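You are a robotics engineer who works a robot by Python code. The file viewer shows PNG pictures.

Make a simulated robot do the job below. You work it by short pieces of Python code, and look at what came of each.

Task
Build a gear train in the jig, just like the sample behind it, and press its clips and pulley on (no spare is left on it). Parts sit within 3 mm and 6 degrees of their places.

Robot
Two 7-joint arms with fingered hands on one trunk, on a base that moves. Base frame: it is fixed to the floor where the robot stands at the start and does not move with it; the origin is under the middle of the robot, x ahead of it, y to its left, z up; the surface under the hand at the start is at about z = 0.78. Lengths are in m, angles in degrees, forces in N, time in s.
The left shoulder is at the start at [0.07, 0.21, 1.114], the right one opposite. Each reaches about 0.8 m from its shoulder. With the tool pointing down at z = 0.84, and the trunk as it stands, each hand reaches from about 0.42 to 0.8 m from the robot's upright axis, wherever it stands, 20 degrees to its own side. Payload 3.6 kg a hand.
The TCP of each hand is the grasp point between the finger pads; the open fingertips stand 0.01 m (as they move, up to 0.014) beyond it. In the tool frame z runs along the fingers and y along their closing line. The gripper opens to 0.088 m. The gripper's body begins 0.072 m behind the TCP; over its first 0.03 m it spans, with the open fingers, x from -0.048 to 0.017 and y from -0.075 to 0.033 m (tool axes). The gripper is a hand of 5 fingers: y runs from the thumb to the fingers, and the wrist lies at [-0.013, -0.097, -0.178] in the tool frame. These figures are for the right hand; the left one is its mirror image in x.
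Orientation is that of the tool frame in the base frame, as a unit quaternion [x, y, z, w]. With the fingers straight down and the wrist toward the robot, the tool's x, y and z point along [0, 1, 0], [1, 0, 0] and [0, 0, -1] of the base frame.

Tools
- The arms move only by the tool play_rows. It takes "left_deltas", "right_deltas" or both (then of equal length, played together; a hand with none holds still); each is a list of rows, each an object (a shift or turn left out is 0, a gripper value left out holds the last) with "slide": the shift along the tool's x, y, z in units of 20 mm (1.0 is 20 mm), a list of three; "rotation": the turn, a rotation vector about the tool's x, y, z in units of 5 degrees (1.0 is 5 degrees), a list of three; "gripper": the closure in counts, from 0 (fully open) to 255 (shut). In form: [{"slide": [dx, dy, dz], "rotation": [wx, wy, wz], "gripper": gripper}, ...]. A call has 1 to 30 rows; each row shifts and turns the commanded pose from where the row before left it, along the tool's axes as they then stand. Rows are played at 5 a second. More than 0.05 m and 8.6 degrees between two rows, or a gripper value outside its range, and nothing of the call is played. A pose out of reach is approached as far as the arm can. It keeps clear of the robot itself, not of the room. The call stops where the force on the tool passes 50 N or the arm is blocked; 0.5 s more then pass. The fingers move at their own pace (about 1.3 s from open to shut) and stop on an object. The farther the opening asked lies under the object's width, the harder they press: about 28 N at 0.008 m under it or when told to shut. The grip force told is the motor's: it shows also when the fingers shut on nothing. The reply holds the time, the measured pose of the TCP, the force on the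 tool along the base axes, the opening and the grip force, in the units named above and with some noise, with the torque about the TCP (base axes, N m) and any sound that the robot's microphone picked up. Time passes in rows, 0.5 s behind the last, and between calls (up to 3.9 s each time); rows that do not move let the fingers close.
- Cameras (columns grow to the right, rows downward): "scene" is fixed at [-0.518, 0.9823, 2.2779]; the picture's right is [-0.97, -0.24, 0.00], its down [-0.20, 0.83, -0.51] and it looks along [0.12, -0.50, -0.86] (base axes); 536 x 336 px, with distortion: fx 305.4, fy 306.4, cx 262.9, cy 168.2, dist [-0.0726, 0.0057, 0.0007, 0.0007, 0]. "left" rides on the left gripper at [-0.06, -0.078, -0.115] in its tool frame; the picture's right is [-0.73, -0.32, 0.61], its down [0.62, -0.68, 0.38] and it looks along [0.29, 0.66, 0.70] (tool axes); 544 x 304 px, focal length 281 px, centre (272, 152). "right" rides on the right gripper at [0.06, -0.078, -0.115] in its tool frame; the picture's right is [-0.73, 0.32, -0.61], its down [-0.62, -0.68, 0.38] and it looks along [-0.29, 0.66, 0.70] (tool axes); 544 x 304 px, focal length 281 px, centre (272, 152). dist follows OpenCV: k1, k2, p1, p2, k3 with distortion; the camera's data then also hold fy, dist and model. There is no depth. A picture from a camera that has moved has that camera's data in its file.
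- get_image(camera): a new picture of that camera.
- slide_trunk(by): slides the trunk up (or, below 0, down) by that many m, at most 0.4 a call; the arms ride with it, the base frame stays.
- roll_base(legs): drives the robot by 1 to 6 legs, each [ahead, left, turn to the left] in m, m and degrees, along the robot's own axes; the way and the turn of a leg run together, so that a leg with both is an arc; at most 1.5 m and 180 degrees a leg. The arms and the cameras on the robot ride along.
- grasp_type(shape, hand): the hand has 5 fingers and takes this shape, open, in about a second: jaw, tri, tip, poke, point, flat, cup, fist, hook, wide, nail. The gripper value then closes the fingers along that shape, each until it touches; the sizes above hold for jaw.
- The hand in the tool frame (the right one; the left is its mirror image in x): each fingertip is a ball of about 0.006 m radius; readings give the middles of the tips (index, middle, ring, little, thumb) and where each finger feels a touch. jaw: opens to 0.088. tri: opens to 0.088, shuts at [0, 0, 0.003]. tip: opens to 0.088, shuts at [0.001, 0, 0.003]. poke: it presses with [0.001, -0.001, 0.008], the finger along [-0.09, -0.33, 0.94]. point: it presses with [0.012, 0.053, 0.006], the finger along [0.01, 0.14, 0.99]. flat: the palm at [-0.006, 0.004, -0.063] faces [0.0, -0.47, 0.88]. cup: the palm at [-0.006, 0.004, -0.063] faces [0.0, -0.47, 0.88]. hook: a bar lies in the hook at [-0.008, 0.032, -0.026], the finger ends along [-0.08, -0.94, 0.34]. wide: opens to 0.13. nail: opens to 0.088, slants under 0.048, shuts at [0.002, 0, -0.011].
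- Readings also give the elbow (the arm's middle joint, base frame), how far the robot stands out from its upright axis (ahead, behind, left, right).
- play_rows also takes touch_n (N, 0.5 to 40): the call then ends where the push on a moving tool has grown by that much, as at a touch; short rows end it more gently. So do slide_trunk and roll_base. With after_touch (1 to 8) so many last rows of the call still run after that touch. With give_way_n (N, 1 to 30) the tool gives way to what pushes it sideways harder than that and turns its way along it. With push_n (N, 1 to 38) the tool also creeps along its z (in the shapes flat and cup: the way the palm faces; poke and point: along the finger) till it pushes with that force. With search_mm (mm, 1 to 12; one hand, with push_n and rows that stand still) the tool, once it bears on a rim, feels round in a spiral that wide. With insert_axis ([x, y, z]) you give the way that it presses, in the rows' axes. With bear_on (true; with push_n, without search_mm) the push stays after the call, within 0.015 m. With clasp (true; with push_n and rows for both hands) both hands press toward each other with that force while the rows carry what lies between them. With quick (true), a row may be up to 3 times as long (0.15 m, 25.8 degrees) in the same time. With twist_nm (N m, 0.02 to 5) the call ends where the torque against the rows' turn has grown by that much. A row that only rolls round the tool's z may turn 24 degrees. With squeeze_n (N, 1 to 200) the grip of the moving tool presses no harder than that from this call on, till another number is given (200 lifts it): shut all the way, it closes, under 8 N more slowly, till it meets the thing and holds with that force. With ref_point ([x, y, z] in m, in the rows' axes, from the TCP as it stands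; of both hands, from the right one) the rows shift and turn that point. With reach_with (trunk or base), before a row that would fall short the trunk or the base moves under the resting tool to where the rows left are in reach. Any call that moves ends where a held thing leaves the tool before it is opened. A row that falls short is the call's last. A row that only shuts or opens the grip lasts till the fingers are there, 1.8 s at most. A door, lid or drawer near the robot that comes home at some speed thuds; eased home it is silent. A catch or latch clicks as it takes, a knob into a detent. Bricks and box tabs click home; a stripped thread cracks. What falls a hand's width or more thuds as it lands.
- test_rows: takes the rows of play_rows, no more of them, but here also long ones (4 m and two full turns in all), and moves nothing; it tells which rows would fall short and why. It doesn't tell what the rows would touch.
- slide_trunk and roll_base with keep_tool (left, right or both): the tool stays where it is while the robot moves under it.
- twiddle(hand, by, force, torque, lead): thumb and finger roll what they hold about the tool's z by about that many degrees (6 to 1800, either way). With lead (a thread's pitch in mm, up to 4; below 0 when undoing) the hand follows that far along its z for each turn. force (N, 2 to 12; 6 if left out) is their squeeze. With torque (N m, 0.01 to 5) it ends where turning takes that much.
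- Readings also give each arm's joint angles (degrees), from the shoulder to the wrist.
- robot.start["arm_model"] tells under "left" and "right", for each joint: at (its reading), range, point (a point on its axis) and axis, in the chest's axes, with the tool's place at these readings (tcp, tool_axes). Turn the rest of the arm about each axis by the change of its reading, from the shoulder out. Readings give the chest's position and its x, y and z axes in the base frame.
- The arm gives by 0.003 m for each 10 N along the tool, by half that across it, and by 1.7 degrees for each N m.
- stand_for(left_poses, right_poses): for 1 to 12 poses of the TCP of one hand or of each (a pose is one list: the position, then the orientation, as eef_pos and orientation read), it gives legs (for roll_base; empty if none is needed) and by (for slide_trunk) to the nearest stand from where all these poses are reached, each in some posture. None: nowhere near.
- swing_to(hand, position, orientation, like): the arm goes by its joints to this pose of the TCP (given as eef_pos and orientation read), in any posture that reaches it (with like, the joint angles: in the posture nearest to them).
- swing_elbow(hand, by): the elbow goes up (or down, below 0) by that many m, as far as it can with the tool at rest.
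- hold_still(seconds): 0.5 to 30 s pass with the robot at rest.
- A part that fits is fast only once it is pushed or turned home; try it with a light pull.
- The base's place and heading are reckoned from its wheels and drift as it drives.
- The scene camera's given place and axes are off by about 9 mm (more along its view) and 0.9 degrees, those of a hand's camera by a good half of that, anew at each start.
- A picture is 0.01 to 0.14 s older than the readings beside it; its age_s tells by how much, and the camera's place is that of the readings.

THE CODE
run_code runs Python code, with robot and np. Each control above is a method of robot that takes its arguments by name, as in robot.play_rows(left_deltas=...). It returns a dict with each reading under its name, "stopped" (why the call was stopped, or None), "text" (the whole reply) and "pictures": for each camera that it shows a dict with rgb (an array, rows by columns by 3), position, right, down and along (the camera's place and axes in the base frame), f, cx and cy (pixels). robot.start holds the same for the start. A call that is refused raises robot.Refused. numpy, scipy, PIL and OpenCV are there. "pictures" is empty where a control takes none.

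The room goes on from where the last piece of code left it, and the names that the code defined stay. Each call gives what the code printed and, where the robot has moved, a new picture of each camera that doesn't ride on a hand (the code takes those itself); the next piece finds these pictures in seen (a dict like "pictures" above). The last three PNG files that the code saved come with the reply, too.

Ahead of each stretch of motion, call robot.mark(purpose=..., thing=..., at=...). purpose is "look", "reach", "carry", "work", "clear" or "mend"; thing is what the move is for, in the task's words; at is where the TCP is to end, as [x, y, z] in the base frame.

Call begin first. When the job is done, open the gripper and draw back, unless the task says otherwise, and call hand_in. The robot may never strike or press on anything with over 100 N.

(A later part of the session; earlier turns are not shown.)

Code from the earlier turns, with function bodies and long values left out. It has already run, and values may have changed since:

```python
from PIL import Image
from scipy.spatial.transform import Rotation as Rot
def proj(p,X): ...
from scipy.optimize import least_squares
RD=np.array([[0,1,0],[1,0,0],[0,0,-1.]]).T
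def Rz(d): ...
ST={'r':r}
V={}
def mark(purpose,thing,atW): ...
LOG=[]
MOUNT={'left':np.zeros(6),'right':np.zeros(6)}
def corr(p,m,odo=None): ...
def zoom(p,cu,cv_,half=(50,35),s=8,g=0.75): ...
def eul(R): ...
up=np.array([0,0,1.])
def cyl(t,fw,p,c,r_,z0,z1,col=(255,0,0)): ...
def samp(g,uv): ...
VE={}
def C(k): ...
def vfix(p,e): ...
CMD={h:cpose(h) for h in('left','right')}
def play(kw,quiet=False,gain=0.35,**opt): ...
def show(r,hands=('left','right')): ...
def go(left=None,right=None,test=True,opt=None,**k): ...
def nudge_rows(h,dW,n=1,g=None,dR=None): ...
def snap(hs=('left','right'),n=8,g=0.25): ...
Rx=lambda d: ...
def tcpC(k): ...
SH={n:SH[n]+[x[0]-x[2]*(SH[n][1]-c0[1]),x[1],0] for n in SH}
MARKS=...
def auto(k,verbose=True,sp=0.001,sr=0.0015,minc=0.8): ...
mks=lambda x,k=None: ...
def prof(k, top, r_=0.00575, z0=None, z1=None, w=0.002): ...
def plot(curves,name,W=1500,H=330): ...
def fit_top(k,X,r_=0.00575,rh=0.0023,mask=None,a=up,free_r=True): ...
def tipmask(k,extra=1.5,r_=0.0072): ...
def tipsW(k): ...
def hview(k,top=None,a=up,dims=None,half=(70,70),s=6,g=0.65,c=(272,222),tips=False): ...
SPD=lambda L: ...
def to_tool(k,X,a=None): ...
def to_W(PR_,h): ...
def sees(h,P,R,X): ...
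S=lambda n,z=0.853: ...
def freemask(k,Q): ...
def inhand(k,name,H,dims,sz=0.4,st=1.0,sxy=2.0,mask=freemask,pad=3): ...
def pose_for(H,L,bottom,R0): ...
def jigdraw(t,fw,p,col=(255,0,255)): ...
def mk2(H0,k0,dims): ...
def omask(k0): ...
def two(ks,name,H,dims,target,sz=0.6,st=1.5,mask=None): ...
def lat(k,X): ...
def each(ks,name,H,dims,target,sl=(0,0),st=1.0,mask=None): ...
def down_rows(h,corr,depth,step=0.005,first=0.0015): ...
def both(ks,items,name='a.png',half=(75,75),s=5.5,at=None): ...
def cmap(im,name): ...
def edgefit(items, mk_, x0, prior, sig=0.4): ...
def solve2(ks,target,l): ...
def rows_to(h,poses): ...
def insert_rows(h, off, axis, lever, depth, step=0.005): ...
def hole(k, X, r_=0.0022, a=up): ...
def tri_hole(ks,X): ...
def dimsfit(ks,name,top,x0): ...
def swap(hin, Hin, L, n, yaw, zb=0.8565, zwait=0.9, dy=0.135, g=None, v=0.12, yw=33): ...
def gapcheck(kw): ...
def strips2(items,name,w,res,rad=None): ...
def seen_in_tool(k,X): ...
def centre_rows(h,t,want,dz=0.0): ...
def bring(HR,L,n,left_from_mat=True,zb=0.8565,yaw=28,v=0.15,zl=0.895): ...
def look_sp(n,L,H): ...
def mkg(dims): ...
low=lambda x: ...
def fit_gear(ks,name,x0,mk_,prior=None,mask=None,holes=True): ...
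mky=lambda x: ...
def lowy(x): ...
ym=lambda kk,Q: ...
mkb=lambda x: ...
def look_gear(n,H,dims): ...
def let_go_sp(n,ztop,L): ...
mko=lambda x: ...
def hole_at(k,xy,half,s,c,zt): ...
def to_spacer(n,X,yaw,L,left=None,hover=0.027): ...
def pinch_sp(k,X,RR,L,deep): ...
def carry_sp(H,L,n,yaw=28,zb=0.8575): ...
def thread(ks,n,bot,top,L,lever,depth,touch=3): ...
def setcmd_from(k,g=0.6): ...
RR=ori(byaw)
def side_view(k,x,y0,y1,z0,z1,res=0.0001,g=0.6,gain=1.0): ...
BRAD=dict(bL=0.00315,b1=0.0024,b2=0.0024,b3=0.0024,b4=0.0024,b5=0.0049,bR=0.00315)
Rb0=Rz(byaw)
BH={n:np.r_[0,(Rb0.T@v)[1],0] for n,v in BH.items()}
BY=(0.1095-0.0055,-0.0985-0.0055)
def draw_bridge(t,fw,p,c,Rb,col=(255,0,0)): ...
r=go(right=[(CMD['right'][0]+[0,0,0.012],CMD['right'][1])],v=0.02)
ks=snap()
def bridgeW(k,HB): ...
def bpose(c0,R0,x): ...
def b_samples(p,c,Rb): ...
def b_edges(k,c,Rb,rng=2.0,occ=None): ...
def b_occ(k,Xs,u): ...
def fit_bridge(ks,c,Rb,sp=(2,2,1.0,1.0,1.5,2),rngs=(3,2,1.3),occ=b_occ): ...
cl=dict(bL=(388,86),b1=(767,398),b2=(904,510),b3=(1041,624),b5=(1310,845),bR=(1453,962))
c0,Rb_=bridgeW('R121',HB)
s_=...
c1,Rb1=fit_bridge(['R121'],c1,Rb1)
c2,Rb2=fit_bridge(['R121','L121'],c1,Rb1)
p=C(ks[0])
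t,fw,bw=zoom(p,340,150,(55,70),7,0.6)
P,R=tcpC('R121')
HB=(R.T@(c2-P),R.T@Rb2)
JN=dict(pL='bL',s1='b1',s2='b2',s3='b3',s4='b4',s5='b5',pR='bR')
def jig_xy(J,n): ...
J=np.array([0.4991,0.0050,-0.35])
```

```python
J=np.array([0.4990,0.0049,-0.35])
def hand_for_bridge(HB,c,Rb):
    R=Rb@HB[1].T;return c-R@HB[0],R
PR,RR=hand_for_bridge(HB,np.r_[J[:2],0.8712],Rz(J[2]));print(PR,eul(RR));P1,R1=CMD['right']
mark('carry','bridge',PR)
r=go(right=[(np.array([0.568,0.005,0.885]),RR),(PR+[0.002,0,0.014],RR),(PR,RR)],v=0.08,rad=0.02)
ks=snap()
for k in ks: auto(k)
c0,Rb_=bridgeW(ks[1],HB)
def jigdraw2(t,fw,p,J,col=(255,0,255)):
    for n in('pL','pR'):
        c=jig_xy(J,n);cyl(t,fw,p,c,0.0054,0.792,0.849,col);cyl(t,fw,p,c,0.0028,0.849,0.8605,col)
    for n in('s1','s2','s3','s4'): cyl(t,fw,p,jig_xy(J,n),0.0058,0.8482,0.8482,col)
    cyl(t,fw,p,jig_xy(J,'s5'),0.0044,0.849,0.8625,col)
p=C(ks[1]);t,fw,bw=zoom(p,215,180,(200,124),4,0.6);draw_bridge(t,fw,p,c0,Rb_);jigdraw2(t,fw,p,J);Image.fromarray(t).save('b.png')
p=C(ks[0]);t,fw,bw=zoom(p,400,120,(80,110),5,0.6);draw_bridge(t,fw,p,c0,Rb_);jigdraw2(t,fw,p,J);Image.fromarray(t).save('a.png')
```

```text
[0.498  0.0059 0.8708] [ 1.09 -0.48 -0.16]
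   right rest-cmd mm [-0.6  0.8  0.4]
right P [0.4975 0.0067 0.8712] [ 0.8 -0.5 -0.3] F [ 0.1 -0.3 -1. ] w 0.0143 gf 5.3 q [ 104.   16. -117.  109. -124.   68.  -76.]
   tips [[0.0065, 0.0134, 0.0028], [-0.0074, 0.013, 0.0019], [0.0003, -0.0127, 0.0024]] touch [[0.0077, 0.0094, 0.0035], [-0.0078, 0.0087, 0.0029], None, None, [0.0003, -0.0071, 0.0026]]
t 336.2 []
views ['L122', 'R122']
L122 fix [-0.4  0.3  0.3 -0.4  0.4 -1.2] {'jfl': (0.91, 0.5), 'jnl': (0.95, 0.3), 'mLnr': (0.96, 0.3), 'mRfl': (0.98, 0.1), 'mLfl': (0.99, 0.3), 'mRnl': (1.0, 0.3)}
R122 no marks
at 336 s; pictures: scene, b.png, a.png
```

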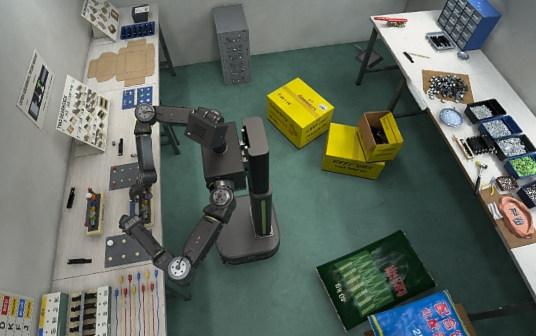

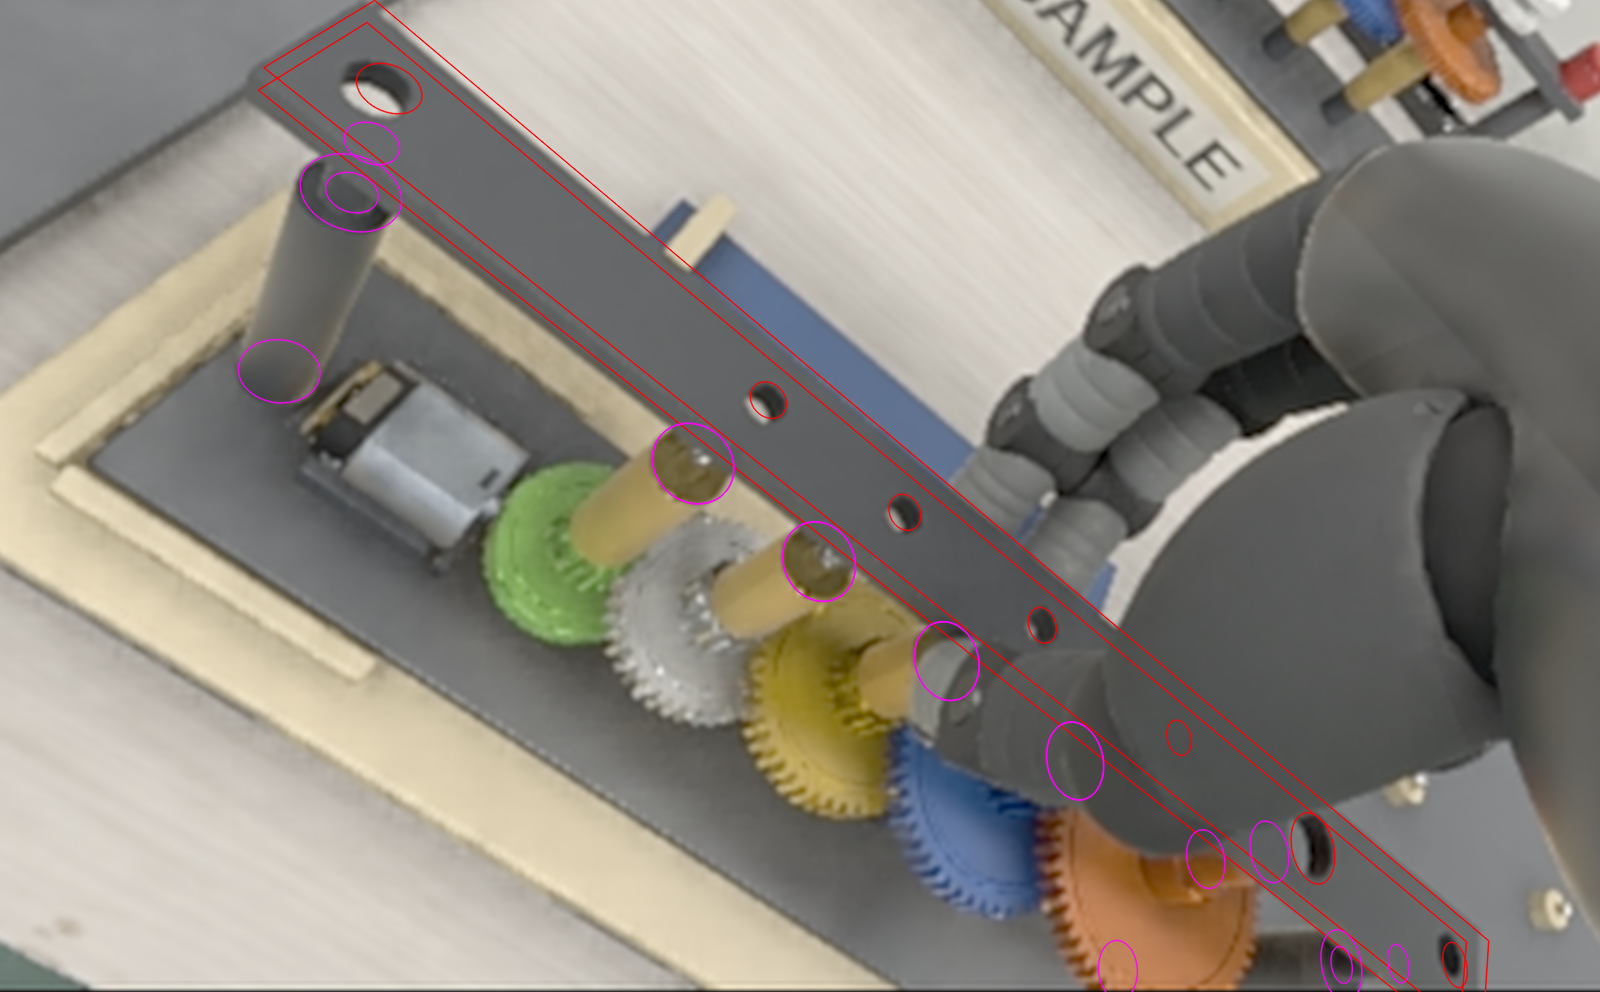

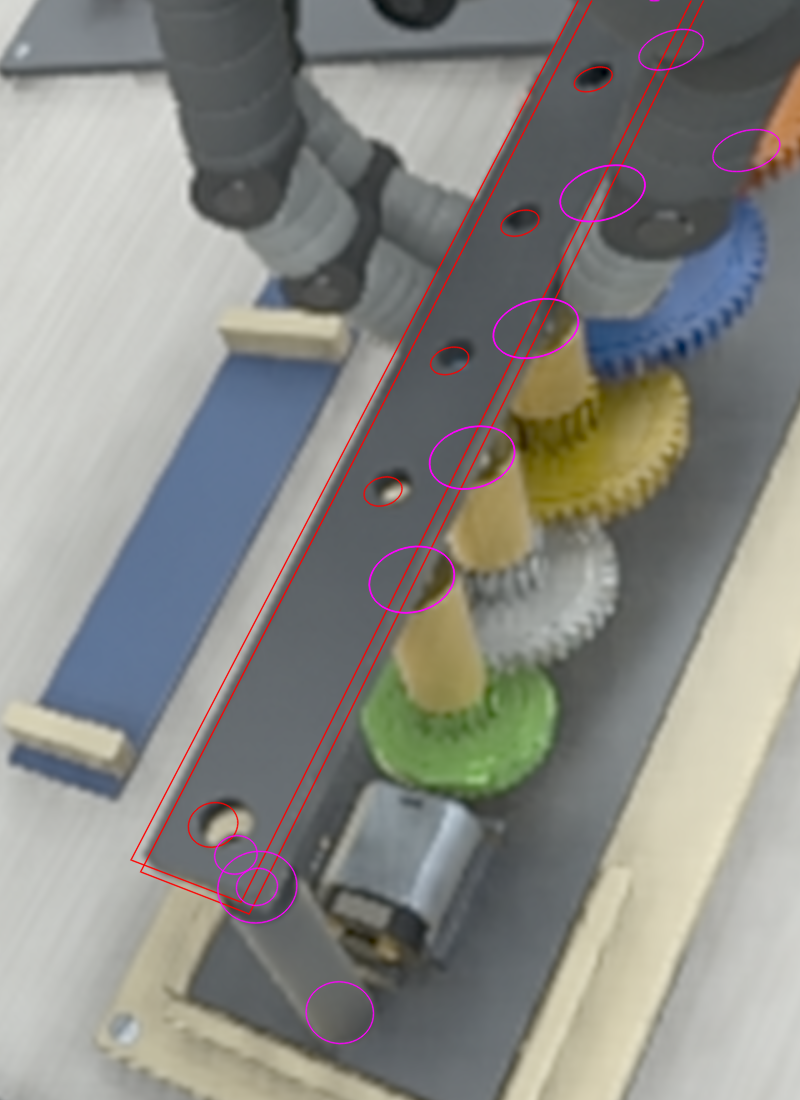

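```python
def edge_search(p,Xs,Ts,rng,thr=0.13):
    u=proj(p,Xs);t=proj(p,Xs+Ts*1e-4)-u;t/=np.linalg.norm(t,axis=1)[:,None];nn=np.c_[t[:,1],-t[:,0]]
    s=np.arange(-rng-0.6,rng+0.61,0.1);im=np.asarray(p['rgb'],np.float32)
    I=np.mean([samp(im,u[:,None,:]+s[None,:,None]*nn[:,None,:]+o*t[:,None,:]).astype(float) for o in(-0.6,0,0.6)],0)@[.3,.59,.11]
    I=np.log(I+25);G=np.abs(I[:,12:]-I[:,:-12]);j=G.argmax(1);ok=(j>0)&(j<G.shape[1]-1)&(G.max(1)>thr)&(u[:,0]>3)&(u[:,0]<540)&(u[:,1]>3)&(u[:,1]<300)
    return ok,u+s[6:-6][j][:,None]*nn,nn
def jig_samples(p,J,spec):
    X=[];T=[]
    for n,r_,z0,z1 in spec:
        c=jig_xy(J,n);d=np.r_[c[:2]-p['position'][:2],0];D=np.linalg.norm(d);d/=D;e=np.array([d[1],-d[0],0]);s=r_/D
        for sg in(1,-1):
            for z in np.arange(z0,z1,0.0015): X.append(c+r_*(sg*np.sqrt(1-s*s)*e-s*d)+up*z);T.append(up)
    return np.array(X),np.array(T,float)
def joint(kR,kL,c,Rb,J,specR,specL,occ):
    x=np.zeros(12);base=corr(V[kR],MOUNT['right'],None);e0=VE.get(kR,np.zeros(6)).copy()
    for rng in(3.5,2,1.3):
        VE[kR]=e0+x[6:]/1000;cb=bpose(c,Rb,x[:6])
        DR=b_edges(kR,*cb,rng,occ);DL=b_edges(kL,*cb,rng,occ);pL_=C(kL)
        Xj,Tj=jig_samples(C(kR),J,specR);ok,uj,nj=edge_search(C(kR),Xj,Tj,min(rng,2));Xj,uj,nj=Xj[ok],uj[ok],nj[ok]
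        def f(x):
            c_,R_=bpose(c,Rb,x[:6]);pR_=vfix(base,e0+x[6:]/1000)
            e=np.r_[((proj(pR_,DR[0]@R_.T+c_)-DR[1])*DR[2]).sum(1),((proj(pL_,DL[0]@R_.T+c_)-DL[1])*DL[2]).sum(1),((proj(pR_,Xj)-uj)*nj).sum(1)]/0.4
            return np.r_[0.6*np.sign(e)*np.sqrt(np.log1p(e*e)),x/np.array([2,2,1,1,1.5,2,0.8,0.8,0.8,1.5,1.5,2])]
        s_=least_squares(f,x);x=s_.x
    VE[kR]=e0+x[6:]/1000;c_,R_=bpose(c,Rb,x[:6]);print('x',np.round(x,2),len(DR[0]),len(DL[0]),len(Xj))
    print('rot',np.round(np.degrees(Rot.from_matrix(R_).as_rotvec()),2),{n:np.round((c_+R_@(BH[JN[n]]-up*0.0041)-jig_xy(J,n))*1000,1).tolist() for n in('pL','s3','s5','pR')})
    return c_,R_
def occ2(k,Xs,u):
    if k[0]=='R': return b_occ(k,Xs,u)
    return (Xs[:,1]<0.02)&(np.abs(Xs[:,0])>0.006)|(Xs[:,1]<-0.07)
specR=[('pL',0.0054,0.795,0.846),('s1',0.0058,0.828,0.846),('s2',0.0058,0.832,0.846)]
cB,RB=joint(ks[1],ks[0],c0,Rb_,J,specR,None,occ2)
def bshow(ks,cB,RB):
    p=C(ks[1]);ims=[]
    for n in('pL','s1','pR'):
        u=proj(p,jig_xy(J,n)+up*0.856);t,fw,bw=zoom(p,min(u[0],510),min(u[1],275) ,(34,30),8,0.55);draw_bridge(t,fw,p,cB,RB);jigdraw2(t,fw,p,J);ims.append(t)
    p=C(ks[0]);im2=[]
    for n in('pL','s1','s4'):
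        u=proj(p,jig_xy(J,n)+up*0.856);t,fw,bw=zoom(p,u[0],max(u[1],30),(34,30),8,0.55);draw_bridge(t,fw,p,cB,RB);jigdraw2(t,fw,p,J);im2.append(t)
    Image.fromarray(np.vstack([np.hstack(ims),np.hstack(im2)])).save('a.png')
bshow(ks,cB,RB)
```

```text
x [-0.69 -0.2   0.85  1.02 -1.    1.17 -0.02 -0.15  0.52  0.51 -0.29 -0.47] 142 124 94
rot [ 0.99 -0.93  0.64] {'pL': [-2.6, 0.3, 869.8], 's3': [-0.8, 0.3, 868.1], 's5': [0.1, 0.3, 867.1], 'pR': [0.8, 0.3, 866.5]}
at 336 s; pictures: a.png
```

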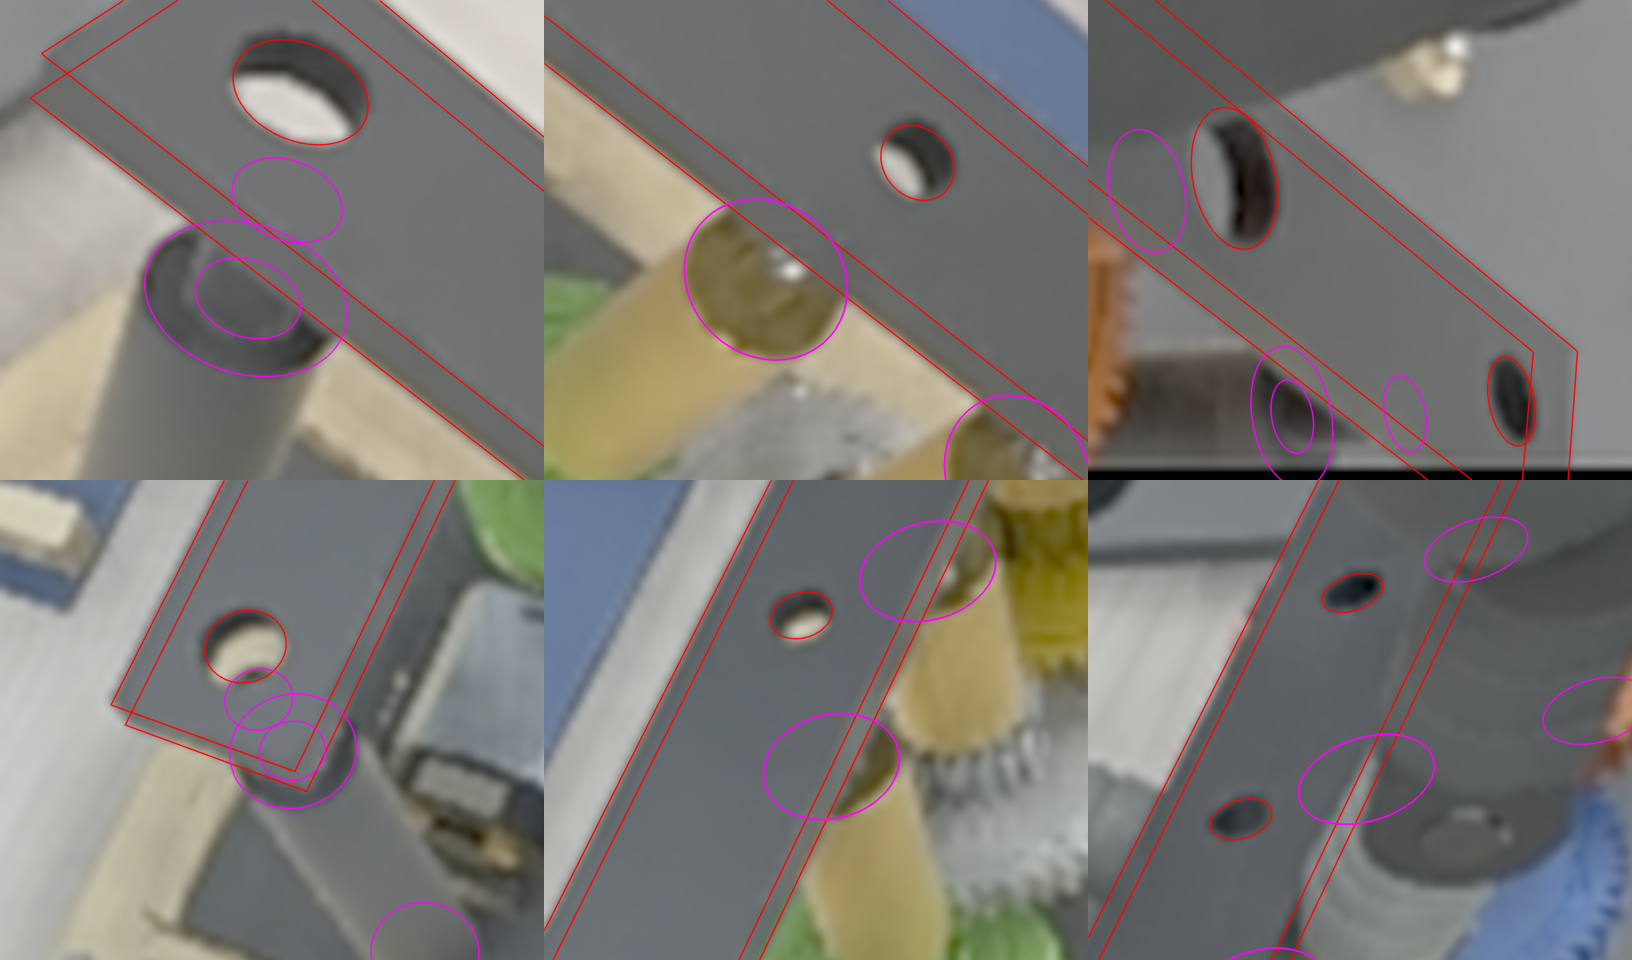

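```python
import inspect
P,R=tcpC('R122');HB=(R.T@(cB-P),R.T@RB)
Rt=Rz(J[2])
ct=np.mean([jig_xy(J,n)[:2]-(Rt@BH[JN[n]])[:2] for n in('pL','pR')],0);print(ct,{n:np.round((np.r_[ct,0]+Rt@BH[JN[n]]-jig_xy(J,n))*1000,2) for n in('pL','s1','s3','s5','pR')})
Pt,Rh=hand_for_bridge(HB,np.r_[ct,0.8700],Rt)
print(P,Pt,eul(R),eul(Rh),CMD['right'][0],eul(CMD['right'][1]))
dP=Pt-P;dR=Rh@R.T
P0,R0=CMD['right']
from scipy.spatial.transform import Slerp
P1=P0+dP;R1=dR@R0
mark('carry','bridge',P1)
Rm=Rot.from_rotvec(Rot.from_matrix(dR).as_rotvec()/2).as_matrix()@R0
play(dict(right_deltas=rows_to('right',[(P0+dP/2,Rm),(P1,R1)])))
ks=snap();
for k in ks: auto(k)
cB,RB=bridgeW(ks[1],HB)
cB,RB=joint(ks[1],ks[0],cB,RB,J,specR,None,occ2);bshow(ks,cB,RB)
```

```text
[0.499  0.0049] {'pL': array([0., 0., 0.]), 's1': array([0., 0., 0.]), 's3': array([0., 0., 0.]), 's5': array([0., 0., 0.]), 'pR': array([0., 0., 0.])}
[0.4977 0.0062 0.8715] [0.4987 0.006  0.8692] [ 0.89 -0.48 -0.21] [-0.09 -1.46 -1.15] [0.4978 0.0062 0.8709] [ 0.97 -0.5  -0.21]
   right rest-cmd mm [ 1.2 -0.3  0.6]
right P [0.5    0.0056 0.8692] [ 0.3 -1.6 -1.1] F [ 0.2  0.  -0.9] w 0.0119 gf 4.4 q [ 103.   15. -117.  108. -123.   69.  -77.]
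   tips [[0.0077, 0.0131, 0.0027], [-0.0084, 0.0122, 0.0029], [0.001, -0.0124, 0.0032]] touch [[0.0077, 0.0083, 0.0025], [-0.007, 0.0079, 0.0032], None, None, [0.0014, -0.0073, 0.003]]
t 337.1 []
views ['L123', 'R123']
L123 fix [-0.4  0.3  0.3 -0.4  0.5 -1.1] {'jfl': (0.88, 0.5), 'jnl': (0.96, 0.3), 'mLnr': (0.96, 0.3), 'mRfl': (0.98, 0.2), 'mLfl': (0.99, 0.4), 'mRnl': (0.99, 0.3)}
R123 no marks
x [ 0.81  0.41 -0.86 -0.15 -0.97  0.28 -0.42  0.03  0.18  0.36  0.2   0.07] 49 57 98
rot [-0.2  -0.98  0.19] {'pL': [0.7, 0.2, 864.4], 's3': [1.6, 0.2, 864.8], 's5': [2.2, 0.2, 865.0], 'pR': [2.5, 0.2, 865.1]}
at 337 s; pictures: scene, a.png
```

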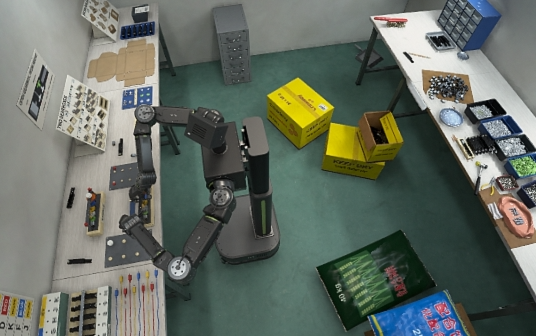

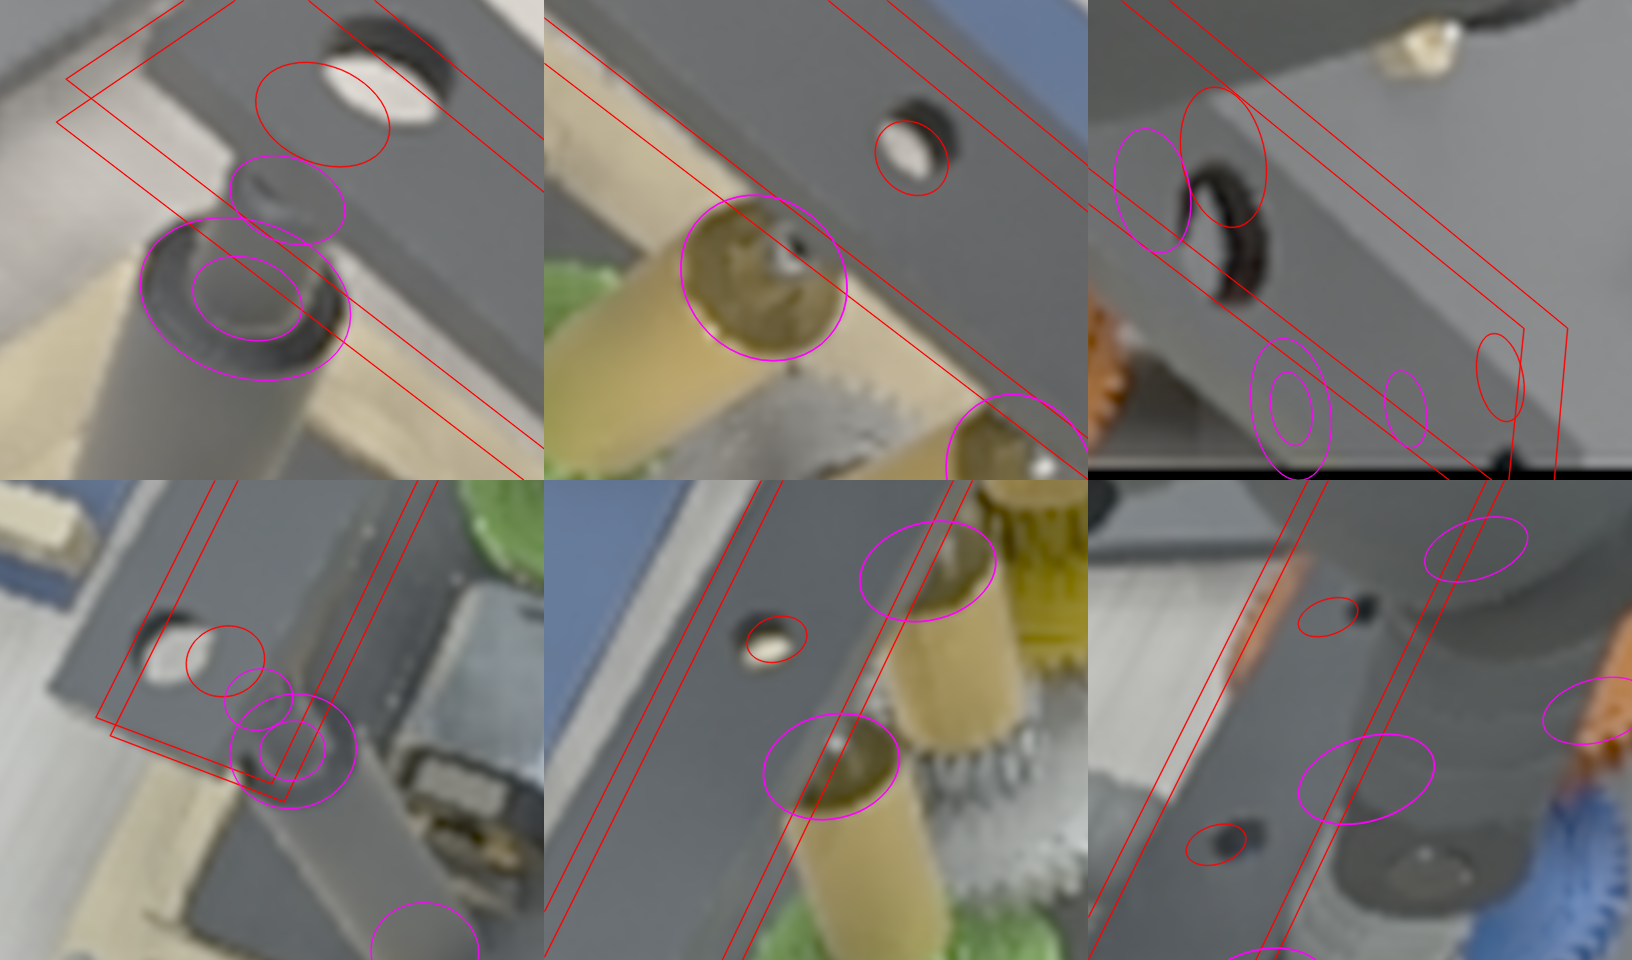

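```python
ks=snap();
for k in ks: auto(k)
c0,R0_=bridgeW(ks[1],HB)
for dy in(-2,-3,-4):
    c_,R_=fit_bridge(ks,c0+[0.001,0,0],Rz(dy)@R0_,rngs=(5,3,2,1.3),occ=occ2)
    print(dy,np.round(c_*1000,1),np.round(np.degrees(Rot.from_matrix(R_).as_rotvec()),2))
cB,RB=joint(ks[1],ks[0],*fit_bridge(ks,c0+[0.001,0,0],Rz(-3)@R0_,rngs=(5,3,2,1.3),occ=occ2),J,specR,None,occ2);bshow(ks,cB,RB)
```

```text
views ['L124', 'R124']
L124 fix [-0.4  0.3  0.3 -0.4  0.5 -1.1] {'jfl': (0.88, 0.5), 'jnl': (0.96, 0.3), 'mLnr': (0.96, 0.3), 'mRfl': (0.98, 0.2), 'mLfl': (0.99, 0.4), 'mRnl': (0.99, 0.3)}
R124 no marks
fit [-2.23  0.99  0.67 -0.49 -1.33 -1.58] [105, 108] rms 0.85
-2 [498.5   5.7 870.4] [-0.51 -1.35 -3.67]
fit [-2.27  1.01  0.71 -0.95 -1.43 -0.89] [98, 114] rms 0.86
-3 [498.4   5.7 870.4] [-0.96 -1.46 -3.98]
fit [-2.09  0.76  0.3  -1.74 -2.42 -0.37] [94, 117] rms 0.87
-4 [498.6   5.5 870. ] [-1.7  -2.49 -4.47]
fit [-2.27  1.01  0.71 -0.95 -1.43 -0.89] [98, 114] rms 0.86
x [-0.14 -0.27 -0.79 -0.71 -1.44 -0.4  -0.5  -0.04 -0.21  0.37  0.07  0.64] 118 102 99
rot [-1.63 -2.92 -4.38] {'pL': [6.3, 0.1, 863.0], 's3': [-0.8, 0.5, 865.7], 's5': [-4.8, 0.6, 867.2], 'pR': [-7.3, 0.8, 868.1]}
at 337 s; pictures: a.png
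```

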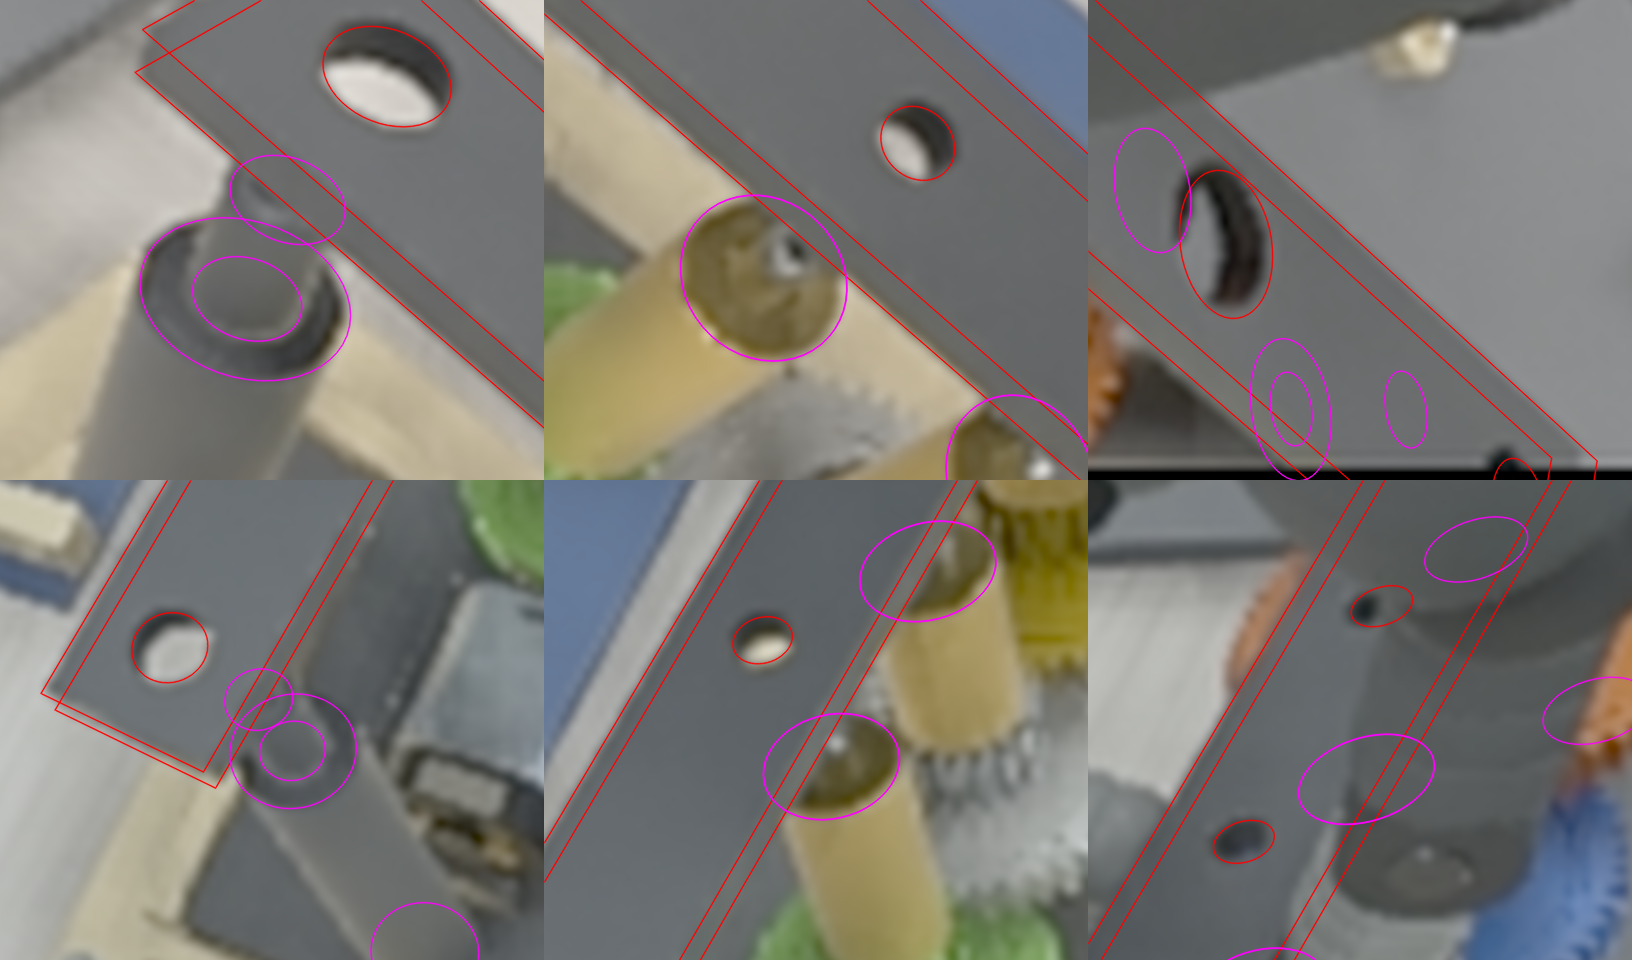

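```python
for k in sorted([k for k in V if k[0]=='R' and k[1:].isdigit() and int(k[1:])>=117],key=lambda k:int(k[1:])):
    t=np.array(V[k]['tips']);print(k,np.round(t[[0,1,4]]*1000,1).tolist(),round(float(np.degrees(np.arctan2(t[0,1]-t[1,1],t[0,0]-t[1,0]))),2))
for l in LOG[-6:]: print(l[:1500]);print('--')
```

```text
0.0175
left_grasp_force: 0.0
left_shape: tri
left_fingertips: [[-0.0066, 0.0152, 0.0035], [0.0074, 0.0149, 0.003], [0.0211, -0.0064, -0.0472], [0.0314, -0.0073, -0.0519], [0.0003, -0.0168, 0.0024]]
left_joint angles: [82.8, 56.8, -86.0, 111.8, 76.4, -52.8, 27.8]
left_elbow: [-0.142, 0.8019, 1.0958]
right_eef_pos: [0.3356, 0.5267, 0.8306]
right_orientation: [0.543, 0.84, 0.0, 0.002]
right_contact_force: [0.9, -0.2, 0.3]
right_wrist_torque: [0.0, 0.02, 0.01]
right_width: 0.0226
right_grasp_force: 0.1
right_shape: tri
right_fingertips: [[0.0086, 0.0181, 0.002], [-0.007, 0.0176, 0.0026], [-0.0195, -0.0055, -0.047], [-0.0311, -0.0068, -0.0519], [0.0002, -0.0182, 0.0022]]
right_joint angles: [94.2, 13.5, -115.3, 89.0, -126.6, 61.2, -87.2]
right_elbow: [0.2531, 0.2059, 1.1254]
right joints allow a turn about the tool's z of: [70.0, -40.0]
trunk travel left (down, up): [-0.655, 0.285]
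robot x, y, heading: [-0.1854, 0.2831, 24.3]
stands out: [0.629, 0.267, 0.519, 0.326]
chest position: [-0.1876, 0.2862, 1.1186]
chest axes: [[0.9112, 0.4119, -0.0032], [-0.4119, 0.9112, -0.0009], [0.0025, 0.0022, 1.0]]
--
t: 329.7
left_eef_pos: [0.2205, 0.6307, 0.9142]
left_orientation: [0.756, 0.651, -0.052, 0.044]
left_contact_force: [-0.5, 0.9, 0.2]
left_wrist_torque: [0.01, 0.0, 0.01]
left_width: 0.0175
left_grasp_force: 0.1
left_shape: tri
left_fingertips: [[-0.0066, 0.0152, 0.0035], [0.0074, 0.0149, 0.003], [0.0211, -0.0064, -0.0472], [0.0314, -0.0073, -0.0519], [0.0003, -0.0168, 0.0024]]
left_joint angles: [82.8, 56.8, -86.0, 111.8, 76.4, -52.8, 27.8]
left_elbow: [-0.142, 0.8019, 1.0958]
right_eef_pos: [0.3332, 0.5258, 0.7961]
right_orientation: [0.543, 0.84, 0.0, 0.002]
right_contact_force: [0.5, -0.1, 0.3]
right_wrist_torque: [0.02, 0.0, -0.03]
right_width: 0.0226
right_grasp_force: 0.1
right_shape: tri
right_fingertips: [[0.0086, 0.0181, 0.002], [-0.007, 0.0176, 0.0026], [-0.0195, -0.0055, -0.047], [-0.0311, -0.0068, -0.0519], [0.0002, -0.0182, 0.0022]]
right_joint angles: [90.2, 12.1, -117.0, 86.2, -130.4, 59.3, -85.1]
right_elbow: [0.2541, 0.2113, 1.1047]
right joints allow a turn about the tool's z of: [60.0, -40.0]
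trunk travel left (down, up): [-0.655, 0.285]
robot x, y, heading: [-0.1854, 0.2831, 24.3]
stands out: [0.627, 0.267, 0.519, 0.32]
chest position: [-0.1876, 0.2863, 1.1186]
chest axes: [[0.9112, 0.4119, -0.0032], [-0.4119, 0.9112, -0.001], [0.0025, 0.0022, 1.0]]
--
t: 331.3
left_eef_pos: [0.2205, 0.6307, 0.9142]
left_orientation: [0.756, 0.651, -0.052, 0.044]
left_contact_force: [0.3, -0.9, 0.2]
left_wrist_torque: [-0.02, 0.0, -0.01]
left_width: 0.0175
left_grasp_force: 0.0
left_shape: tri
left_fingertips: [[-0.0066, 0.0152, 0.0035], [0.0074, 0.0149, 0.003], [0.0211, -0.0064, -0.0472], [0.0314, -0.0073, -0.0519], [0.0003, -0.0168, 0.0024]]
left_joint angles: [82.8, 56.8, -86.0, 111.8, 76.4, -52.8, 27.8]
left_elbow: [-0.142, 0.8019, 1.0958]
right_eef_pos: [0.3327, 0.5258, 0.796]
right_orientation: [0.543, 0.84, 0.0, 0.002]
right_contact_force: [1.0, -0.6, 0.1]
right_wrist_torque: [0.0, 0.03, -0.01]
right_width: 0.0135
right_grasp_force: 5.3
right_shape: tri
right_fingertips: [[0.0072, 0.0137, 0.0036], [-0.0076, 0.0129, 0.0032], [-0.0218, -0.0058, -0.051], [-0.0303, -0.007, -0.0558], [0.0, -0.0111, 0.0016]]
right_touch: [[0.0069, 0.0103, 0.0027], [-0.0073, 0.0096, 0.0029], -, -, [0.0005, -0.0074, 0.0024]]
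right_joint angles: [90.2, 12.1, -117.0, 86.3, -130.5, 59.4, -85.0]
right_elbow: [0.2541, 0.2113, 1.1047]
right joints allow a turn about the tool's z of: [60.0, -40.0]
trunk travel left (down, up): [-0.655, 0.285]
robot x, y, heading: [-0.1854, 0.2831, 24.3]
stands out: [0.623, 0.267, 0.519, 0.32]
chest position: [-0.1876, 0.2863, 1.1186]
chest axes: [[0.9112, 0.4119, -0.0032], [-0.4119, 0.9112, -0.001], [0.0025, 0.0022, 1.0]]
--
t: 332.9
left_eef_pos: [0.2205, 0.6307, 0.9142]
left_orientation: [0.756, 0.651, -0.052, 0.044]
left_contact_force: [0.1, 1.1, -0.7]
left_wrist_torque: [0.01, 0.04, 0.04]
left_width: 0.0175
left_grasp_force: 0.0
left_shape: tri
left_fingertips: [[-0.0066, 0.0152, 0.0035], [0.0074, 0.0149, 0.003], [0.0211, -0.0064, -0.0472], [0.0314, -0.0073, -0.0519], [0.0003, -0.0168, 0.0024]]
left_joint angles: [82.8, 56.8, -86.0, 111.8, 76.4, -52.8, 27.8]
left_elbow: [-0.142, 0.8019, 1.0958]
right_eef_pos: [0.334, 0.5268, 0.8082]
right_orientation: [0.543, 0.84, 0.0, 0.002]
right_contact_force: [0.6, 0.7, -0.6]
right_wrist_torque: [0.0, -0.02, 0.01]
right_width: 0.0131
right_grasp_force: 4.9
right_shape: tri
right_fingertips: [[0.0072, 0.0137, 0.0036], [-0.0071, 0.0124, 0.0042], [-0.021, -0.0052, -0.0541], [-0.0307, -0.0051, -0.0582], [0.0, -0.0111, 0.0016]]
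right_touch: [[0.0067, 0.0103, 0.0038], [-0.0064, 0.0085, 0.0038], -, -, [0.0003, -0.0063, 0.0034]]
right_joint angles: [91.6, 12.6, -116.4, 87.4, -129.2, 60.1, -85.7]
right_elbow: [0.2538, 0.2082, 1.1113]
right joints allow a turn about the tool's z of: [60.0, -40.0]
trunk travel left (down, up): [-0.655, 0.285]
robot x, y, heading: [-0.1854, 0.2831, 24.3]
stands out: [0.623, 0.267, 0.519, 0.322]
chest position: [-0.1876, 0.2863, 1.1186]
chest axes: [[0.9112, 0.4119, -0.0032], [-0.4119, 0.9112, -0.001], [0.0026, 0.0022, 1.0]]
--
t: 336.2
left_eef_pos: [0.2205, 0.6306, 0.9142]
left_orientation: [0.756, 0.651, -0.052, 0.044]
left_contact_force: [0.1, 0.3, 0.7]
left_wrist_torque: [-0.02, 0.01, -0.01]
left_width: 0.0175
left_grasp_force: 0.1
left_shape: tri
left_fingertips: [[-0.0066, 0.0152, 0.0035], [0.0074, 0.0149, 0.003], [0.0211, -0.0064, -0.0472], [0.0314, -0.0073, -0.0519], [0.0003, -0.0168, 0.0024]]
left_joint angles: [82.8, 56.8, -86.0, 111.8, 76.4, -52.7, 27.8]
left_elbow: [-0.1367, 0.8045, 1.0972]
right_eef_pos: [0.2656, 0.4965, 0.8704]
right_orientation: [0.535, 0.845, -0.005, 0.001]
right_contact_force: [0.2, -0.2, -1.0]
right_wrist_torque: [0.02, -0.02, 0.0]
right_width: 0.0143
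right_grasp_force: 5.3
right_shape: tri
right_fingertips: [[0.0065, 0.0134, 0.0028], [-0.0074, 0.013, 0.0019], [-0.0202, -0.0044, -0.0545], [-0.0307, -0.0051, -0.0582], [0.0003, -0.0127, 0.0024]]
right_touch: [[0.0077, 0.0094, 0.0035], [-0.0078, 0.0087, 0.0029], -, -, [0.0003, -0.0071, 0.0026]]
right_joint angles: [103.5, 16.1, -117.1, 108.9, -124.5, 68.4, -76.0]
right_elbow: [0.2548, 0.1915, 1.1759]
right joints allow a turn about the tool's z of: [80.0, -50.0]
trunk travel left (down, up): [-0.655, 0.285]
robot x, y, heading: [-0.1854, 0.2831, 24.3]
stands out: [0.567, 0.267, 0.519, 0.334]
chest position: [-0.1878, 0.2862, 1.1188]
chest axes: [[0.9112, 0.4118, -0.0031], [-0.4118, 0.9113, -0.001], [0.0024, 0.0021, 1.0]]
--
t: 337.1
left_eef_pos: [0.2205, 0.6307, 0.9142]
left_orientation: [0.756, 0.651, -0.052, 0.044]
left_contact_force: [0.1, 0.9, 0.3]
left_wrist_torque: [-0.02, 0.0, 0.03]
left_width: 0.0175
left_grasp_force: 0.1
left_shape: tri
left_fingertips: [[-0.0066, 0.0152, 0.0035], [0.0074, 0.0149, 0.003], [0.0211, -0.0064, -0.0472], [0.0314, -0.0073, -0.0519], [0.0003, -0.0168, 0.0024]]
left_joint angles: [82.8, 56.8, -86.0, 111.8, 76.4, -52.7, 27.8]
left_elbow: [-0.1367, 0.8045, 1.0972]
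right_eef_pos: [0.2651, 0.4955, 0.8684]
right_orientation: [0.538, 0.843, -0.018, 0.006]
right_contact_force: [0.2, 0.1, -0.9]
right_wrist_torque: [-0.01, -0.02, 0.01]
right_width: 0.0119
right_grasp_force: 4.4
right_shape: tri
right_fingertips: [[0.0077, 0.0131, 0.0027], [-0.0084, 0.0122, 0.0029], [-0.0202, -0.0044, -0.0545], [-0.0307, -0.0051, -0.0582], [0.001, -0.0124, 0.0032]]
right_touch: [[0.0077, 0.0083, 0.0025], [-0.007, 0.0079, 0.0032], -, -, [0.0014, -0.0073, 0.003]]
right_joint angles: [103.3, 15.3, -117.1, 107.6, -123.0, 68.9, -77.1]
right_elbow: [0.2526, 0.1925, 1.1753]
right joints allow a turn about the tool's z of: [80.0, -50.0]
trunk travel left (down, up): [-0.655, 0.285]
robot x, y, heading: [-0.1854, 0.2831, 24.3]
stands out: [0.567, 0.267, 0.519, 0.329]
chest position: [-0.1877, 0.2861, 1.1188]
chest axes: [[0.9112, 0.4119, -0.0031], [-0.4119, 0.9112, -0.0009], [0.0024, 0.0021, 1.0]]
--
at 337 s; pictures: none, as the robot has not moved
```

```python
def refit(ks,c,Rb,yaws=(-3,0,3)):
    best=None
    import io,contextlib
    for dy in yaws:
        buf=io.StringIO()
        with contextlib.redirect_stdout(buf): c_,R_=fit_bridge(ks,c,Rz(dy)@Rb,rngs=(5,3,2,1.3),occ=occ2); c_,R_=fit_bridge(ks,c_,R_,rngs=(2,1.3),occ=occ2)
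        s=buf.getvalue().strip().split('\n')[-1];import re
        n=sum(int(x) for x in re.findall(r'\[(\d+), (\d+)\]',s)[0]);rms=float(s.split()[-1]);sc=n*(1.3-rms)
        if best is None or sc>best[0]: best=(sc,c_,R_,n,rms)
    print('refit n',best[3],'rms',best[4]);return best[1],best[2]
for i in range(2):
    r=robot.hold_still(seconds=0.5);ST['r']=r;LOG.append(r['text']);show(r,['right'])
    ks=snap()
    for k in ks: auto(k,verbose=False)
    cB,RB=joint(ks[1],ks[0],*refit(ks,cB,RB),J,specR,None,occ2)
bshow(ks,cB,RB)
```

```text
right P [0.5001 0.0057 0.8692] [ 0.4 -1.5 -1.1] F [ 0.6  0.5 -0.5] w 0.0147 gf 4.9 q [ 103.   15. -117.  108. -123.   69.  -77.]
   tips [[0.0076, 0.0127, 0.0034], [-0.0074, 0.0128, 0.0032], [0.0002, -0.012, 0.0018]] touch [[0.0081, 0.0093, 0.0037], [-0.0074, 0.0095, 0.0026], None, None, [0.0007, -0.0064, 0.0025]]
t 337.6 []
views ['L125', 'R125']
R125 no marks
refit n 240 rms 0.78
x [ 0.13 -0.47 -1.09 -0.53 -1.61 -0.35 -0.55 -0.02  0.08  0.54 -0.07 -0.39] 139 115 94
rot [-1.61 -2.43 -1.3 ] {'pL': [1.9, 0.0, 863.2], 's3': [0.2, 0.1, 866.0], 's5': [-0.8, 0.1, 867.5], 'pR': [-1.4, 0.2, 868.5]}
right P [0.5001 0.0056 0.8692] [ 0.3 -1.5 -1.1] F [ 0.6 -1.1  0.2] w 0.0145 gf 4.8 q [ 103.   15. -117.  108. -123.   69.  -77.]
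   tips [[0.0076, 0.0127, 0.0034], [-0.0074, 0.0128, 0.0032], [0.0002, -0.012, 0.0018]] touch [[0.0084, 0.0091, 0.0028], [-0.0069, 0.0092, 0.0031], None, None, [-0.0001, -0.0071, 0.0019]]
t 338.1 []
views ['L126', 'R126']
R126 no marks
refit n 249 rms 0.88
x [-0.36  0.02 -0.15 -0.09 -0.19 -0.08 -0.5  -0.03 -0.05  0.1  -0.2  -0.07] 136 116 92
rot [-1.87 -2.69 -0.69] {'pL': [1.0, -0.1, 862.7], 's3': [0.4, -0.0, 866.0], 's5': [-0.0, -0.0, 867.8], 'pR': [-0.3, 0.0, 868.9]}
at 338 s; pictures: scene, a.png
```

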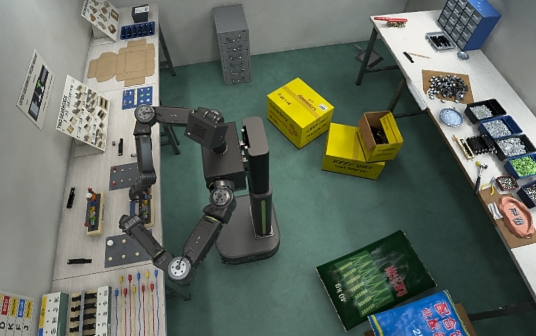

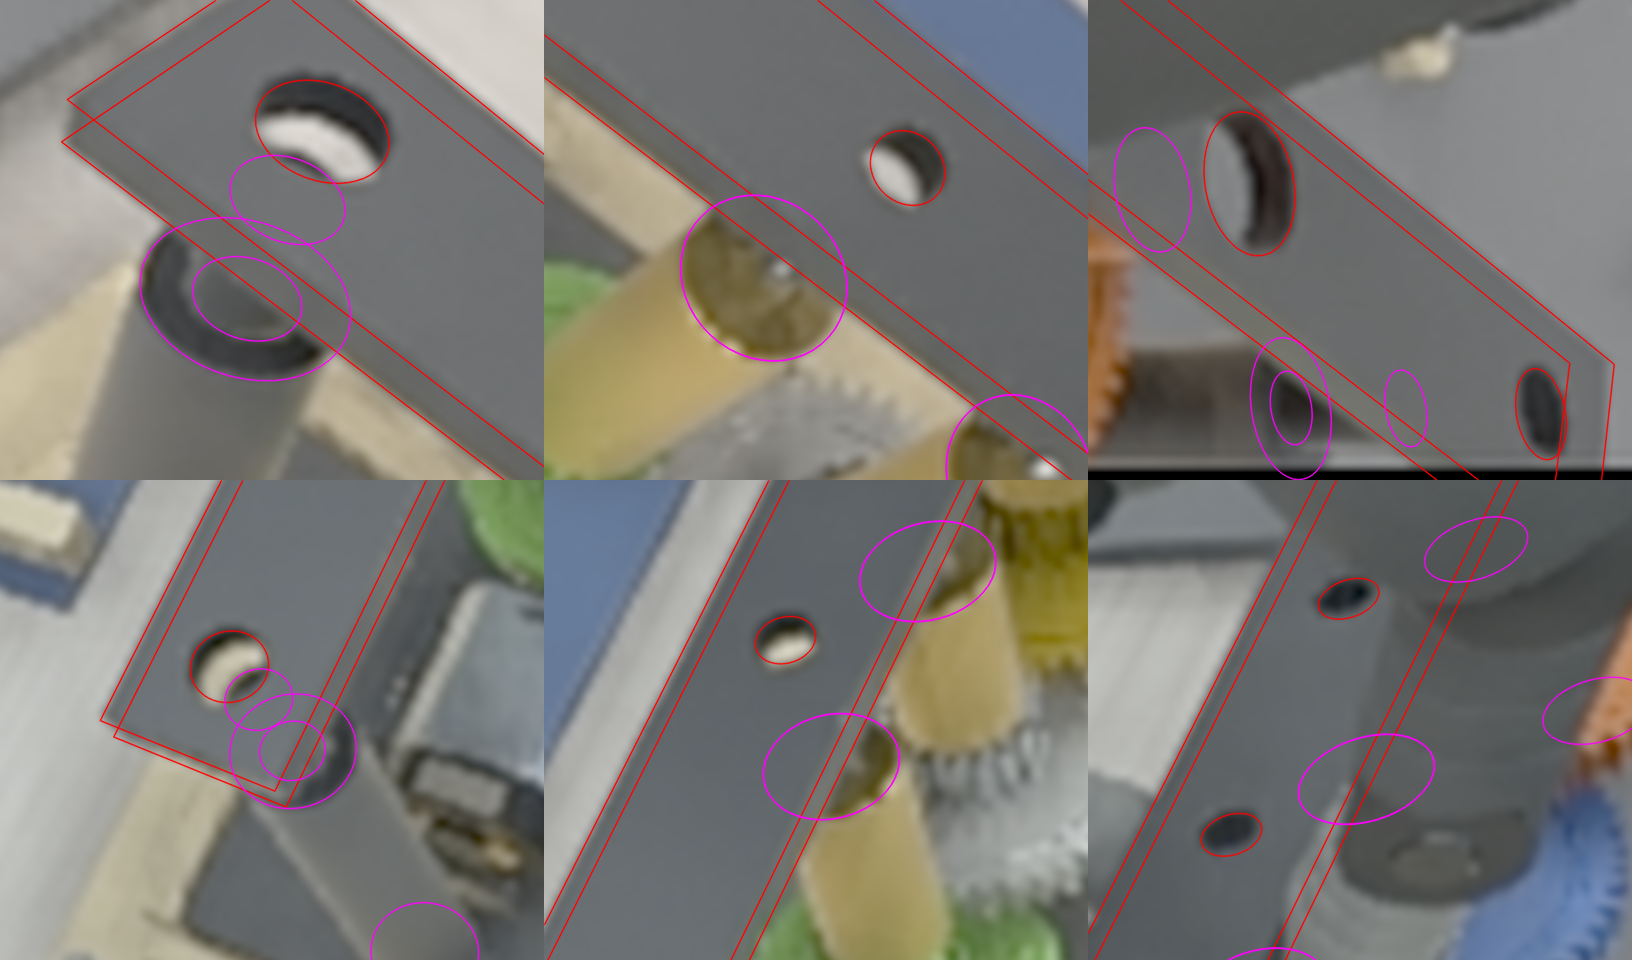

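```python
P0,R0=CMD['right'];mark('carry','bridge',P0-up*0.007)
d=np.array([-0.0004,0,0])
poses=[(P0+d-up*0.0015,R0),(P0+d-up*0.0035,R0),(P0+d-up*0.0055,Rx(0.4)@R0),(P0+d-up*0.0075,Rx(0.8)@R0)]
play(dict(right_deltas=rows_to('right',poses)),touch_n=3)
ks=snap()
for k in ks: auto(k,verbose=False)
cB,RB=joint(ks[1],ks[0],*refit(ks,cB-up*0.0075,Rx(0.8)@RB),J,specR,None,occ2);bshow(ks,cB,RB)
```

```text
right rest-cmd mm [-0.9 -0.3  0.7]
right P [0.4979 0.0056 0.862 ] [ 0.2 -0.8 -1.2] F [-1.1  1.   0.2] w 0.0145 gf 5.4 q [ 102.   16. -118.  108. -124.   68.  -76.]
   tips [[0.0076, 0.0127, 0.0034], [-0.0074, 0.0128, 0.0032], [0.0002, -0.012, 0.0018]] touch [[0.0082, 0.0093, 0.0027], [-0.0075, 0.0094, 0.0026], None, None, [0.0001, -0.0075, 0.0014]]
t 339.5 []
views ['L127', 'R127']
R127 no marks
refit n 238 rms 0.8
x [ 0.   -0.23  0.42 -0.05 -0.05 -0.   -0.02 -0.41  0.45  0.14 -0.2   0.41] 138 118 87
rot [-1.07 -2.98 -0.51] {'pL': [0.2, -0.4, 857.2], 's3': [-0.2, -0.4, 859.1], 's5': [-0.3, -0.4, 860.1], 'pR': [-0.4, -0.4, 860.7]}
at 340 s; pictures: scene, a.png
```

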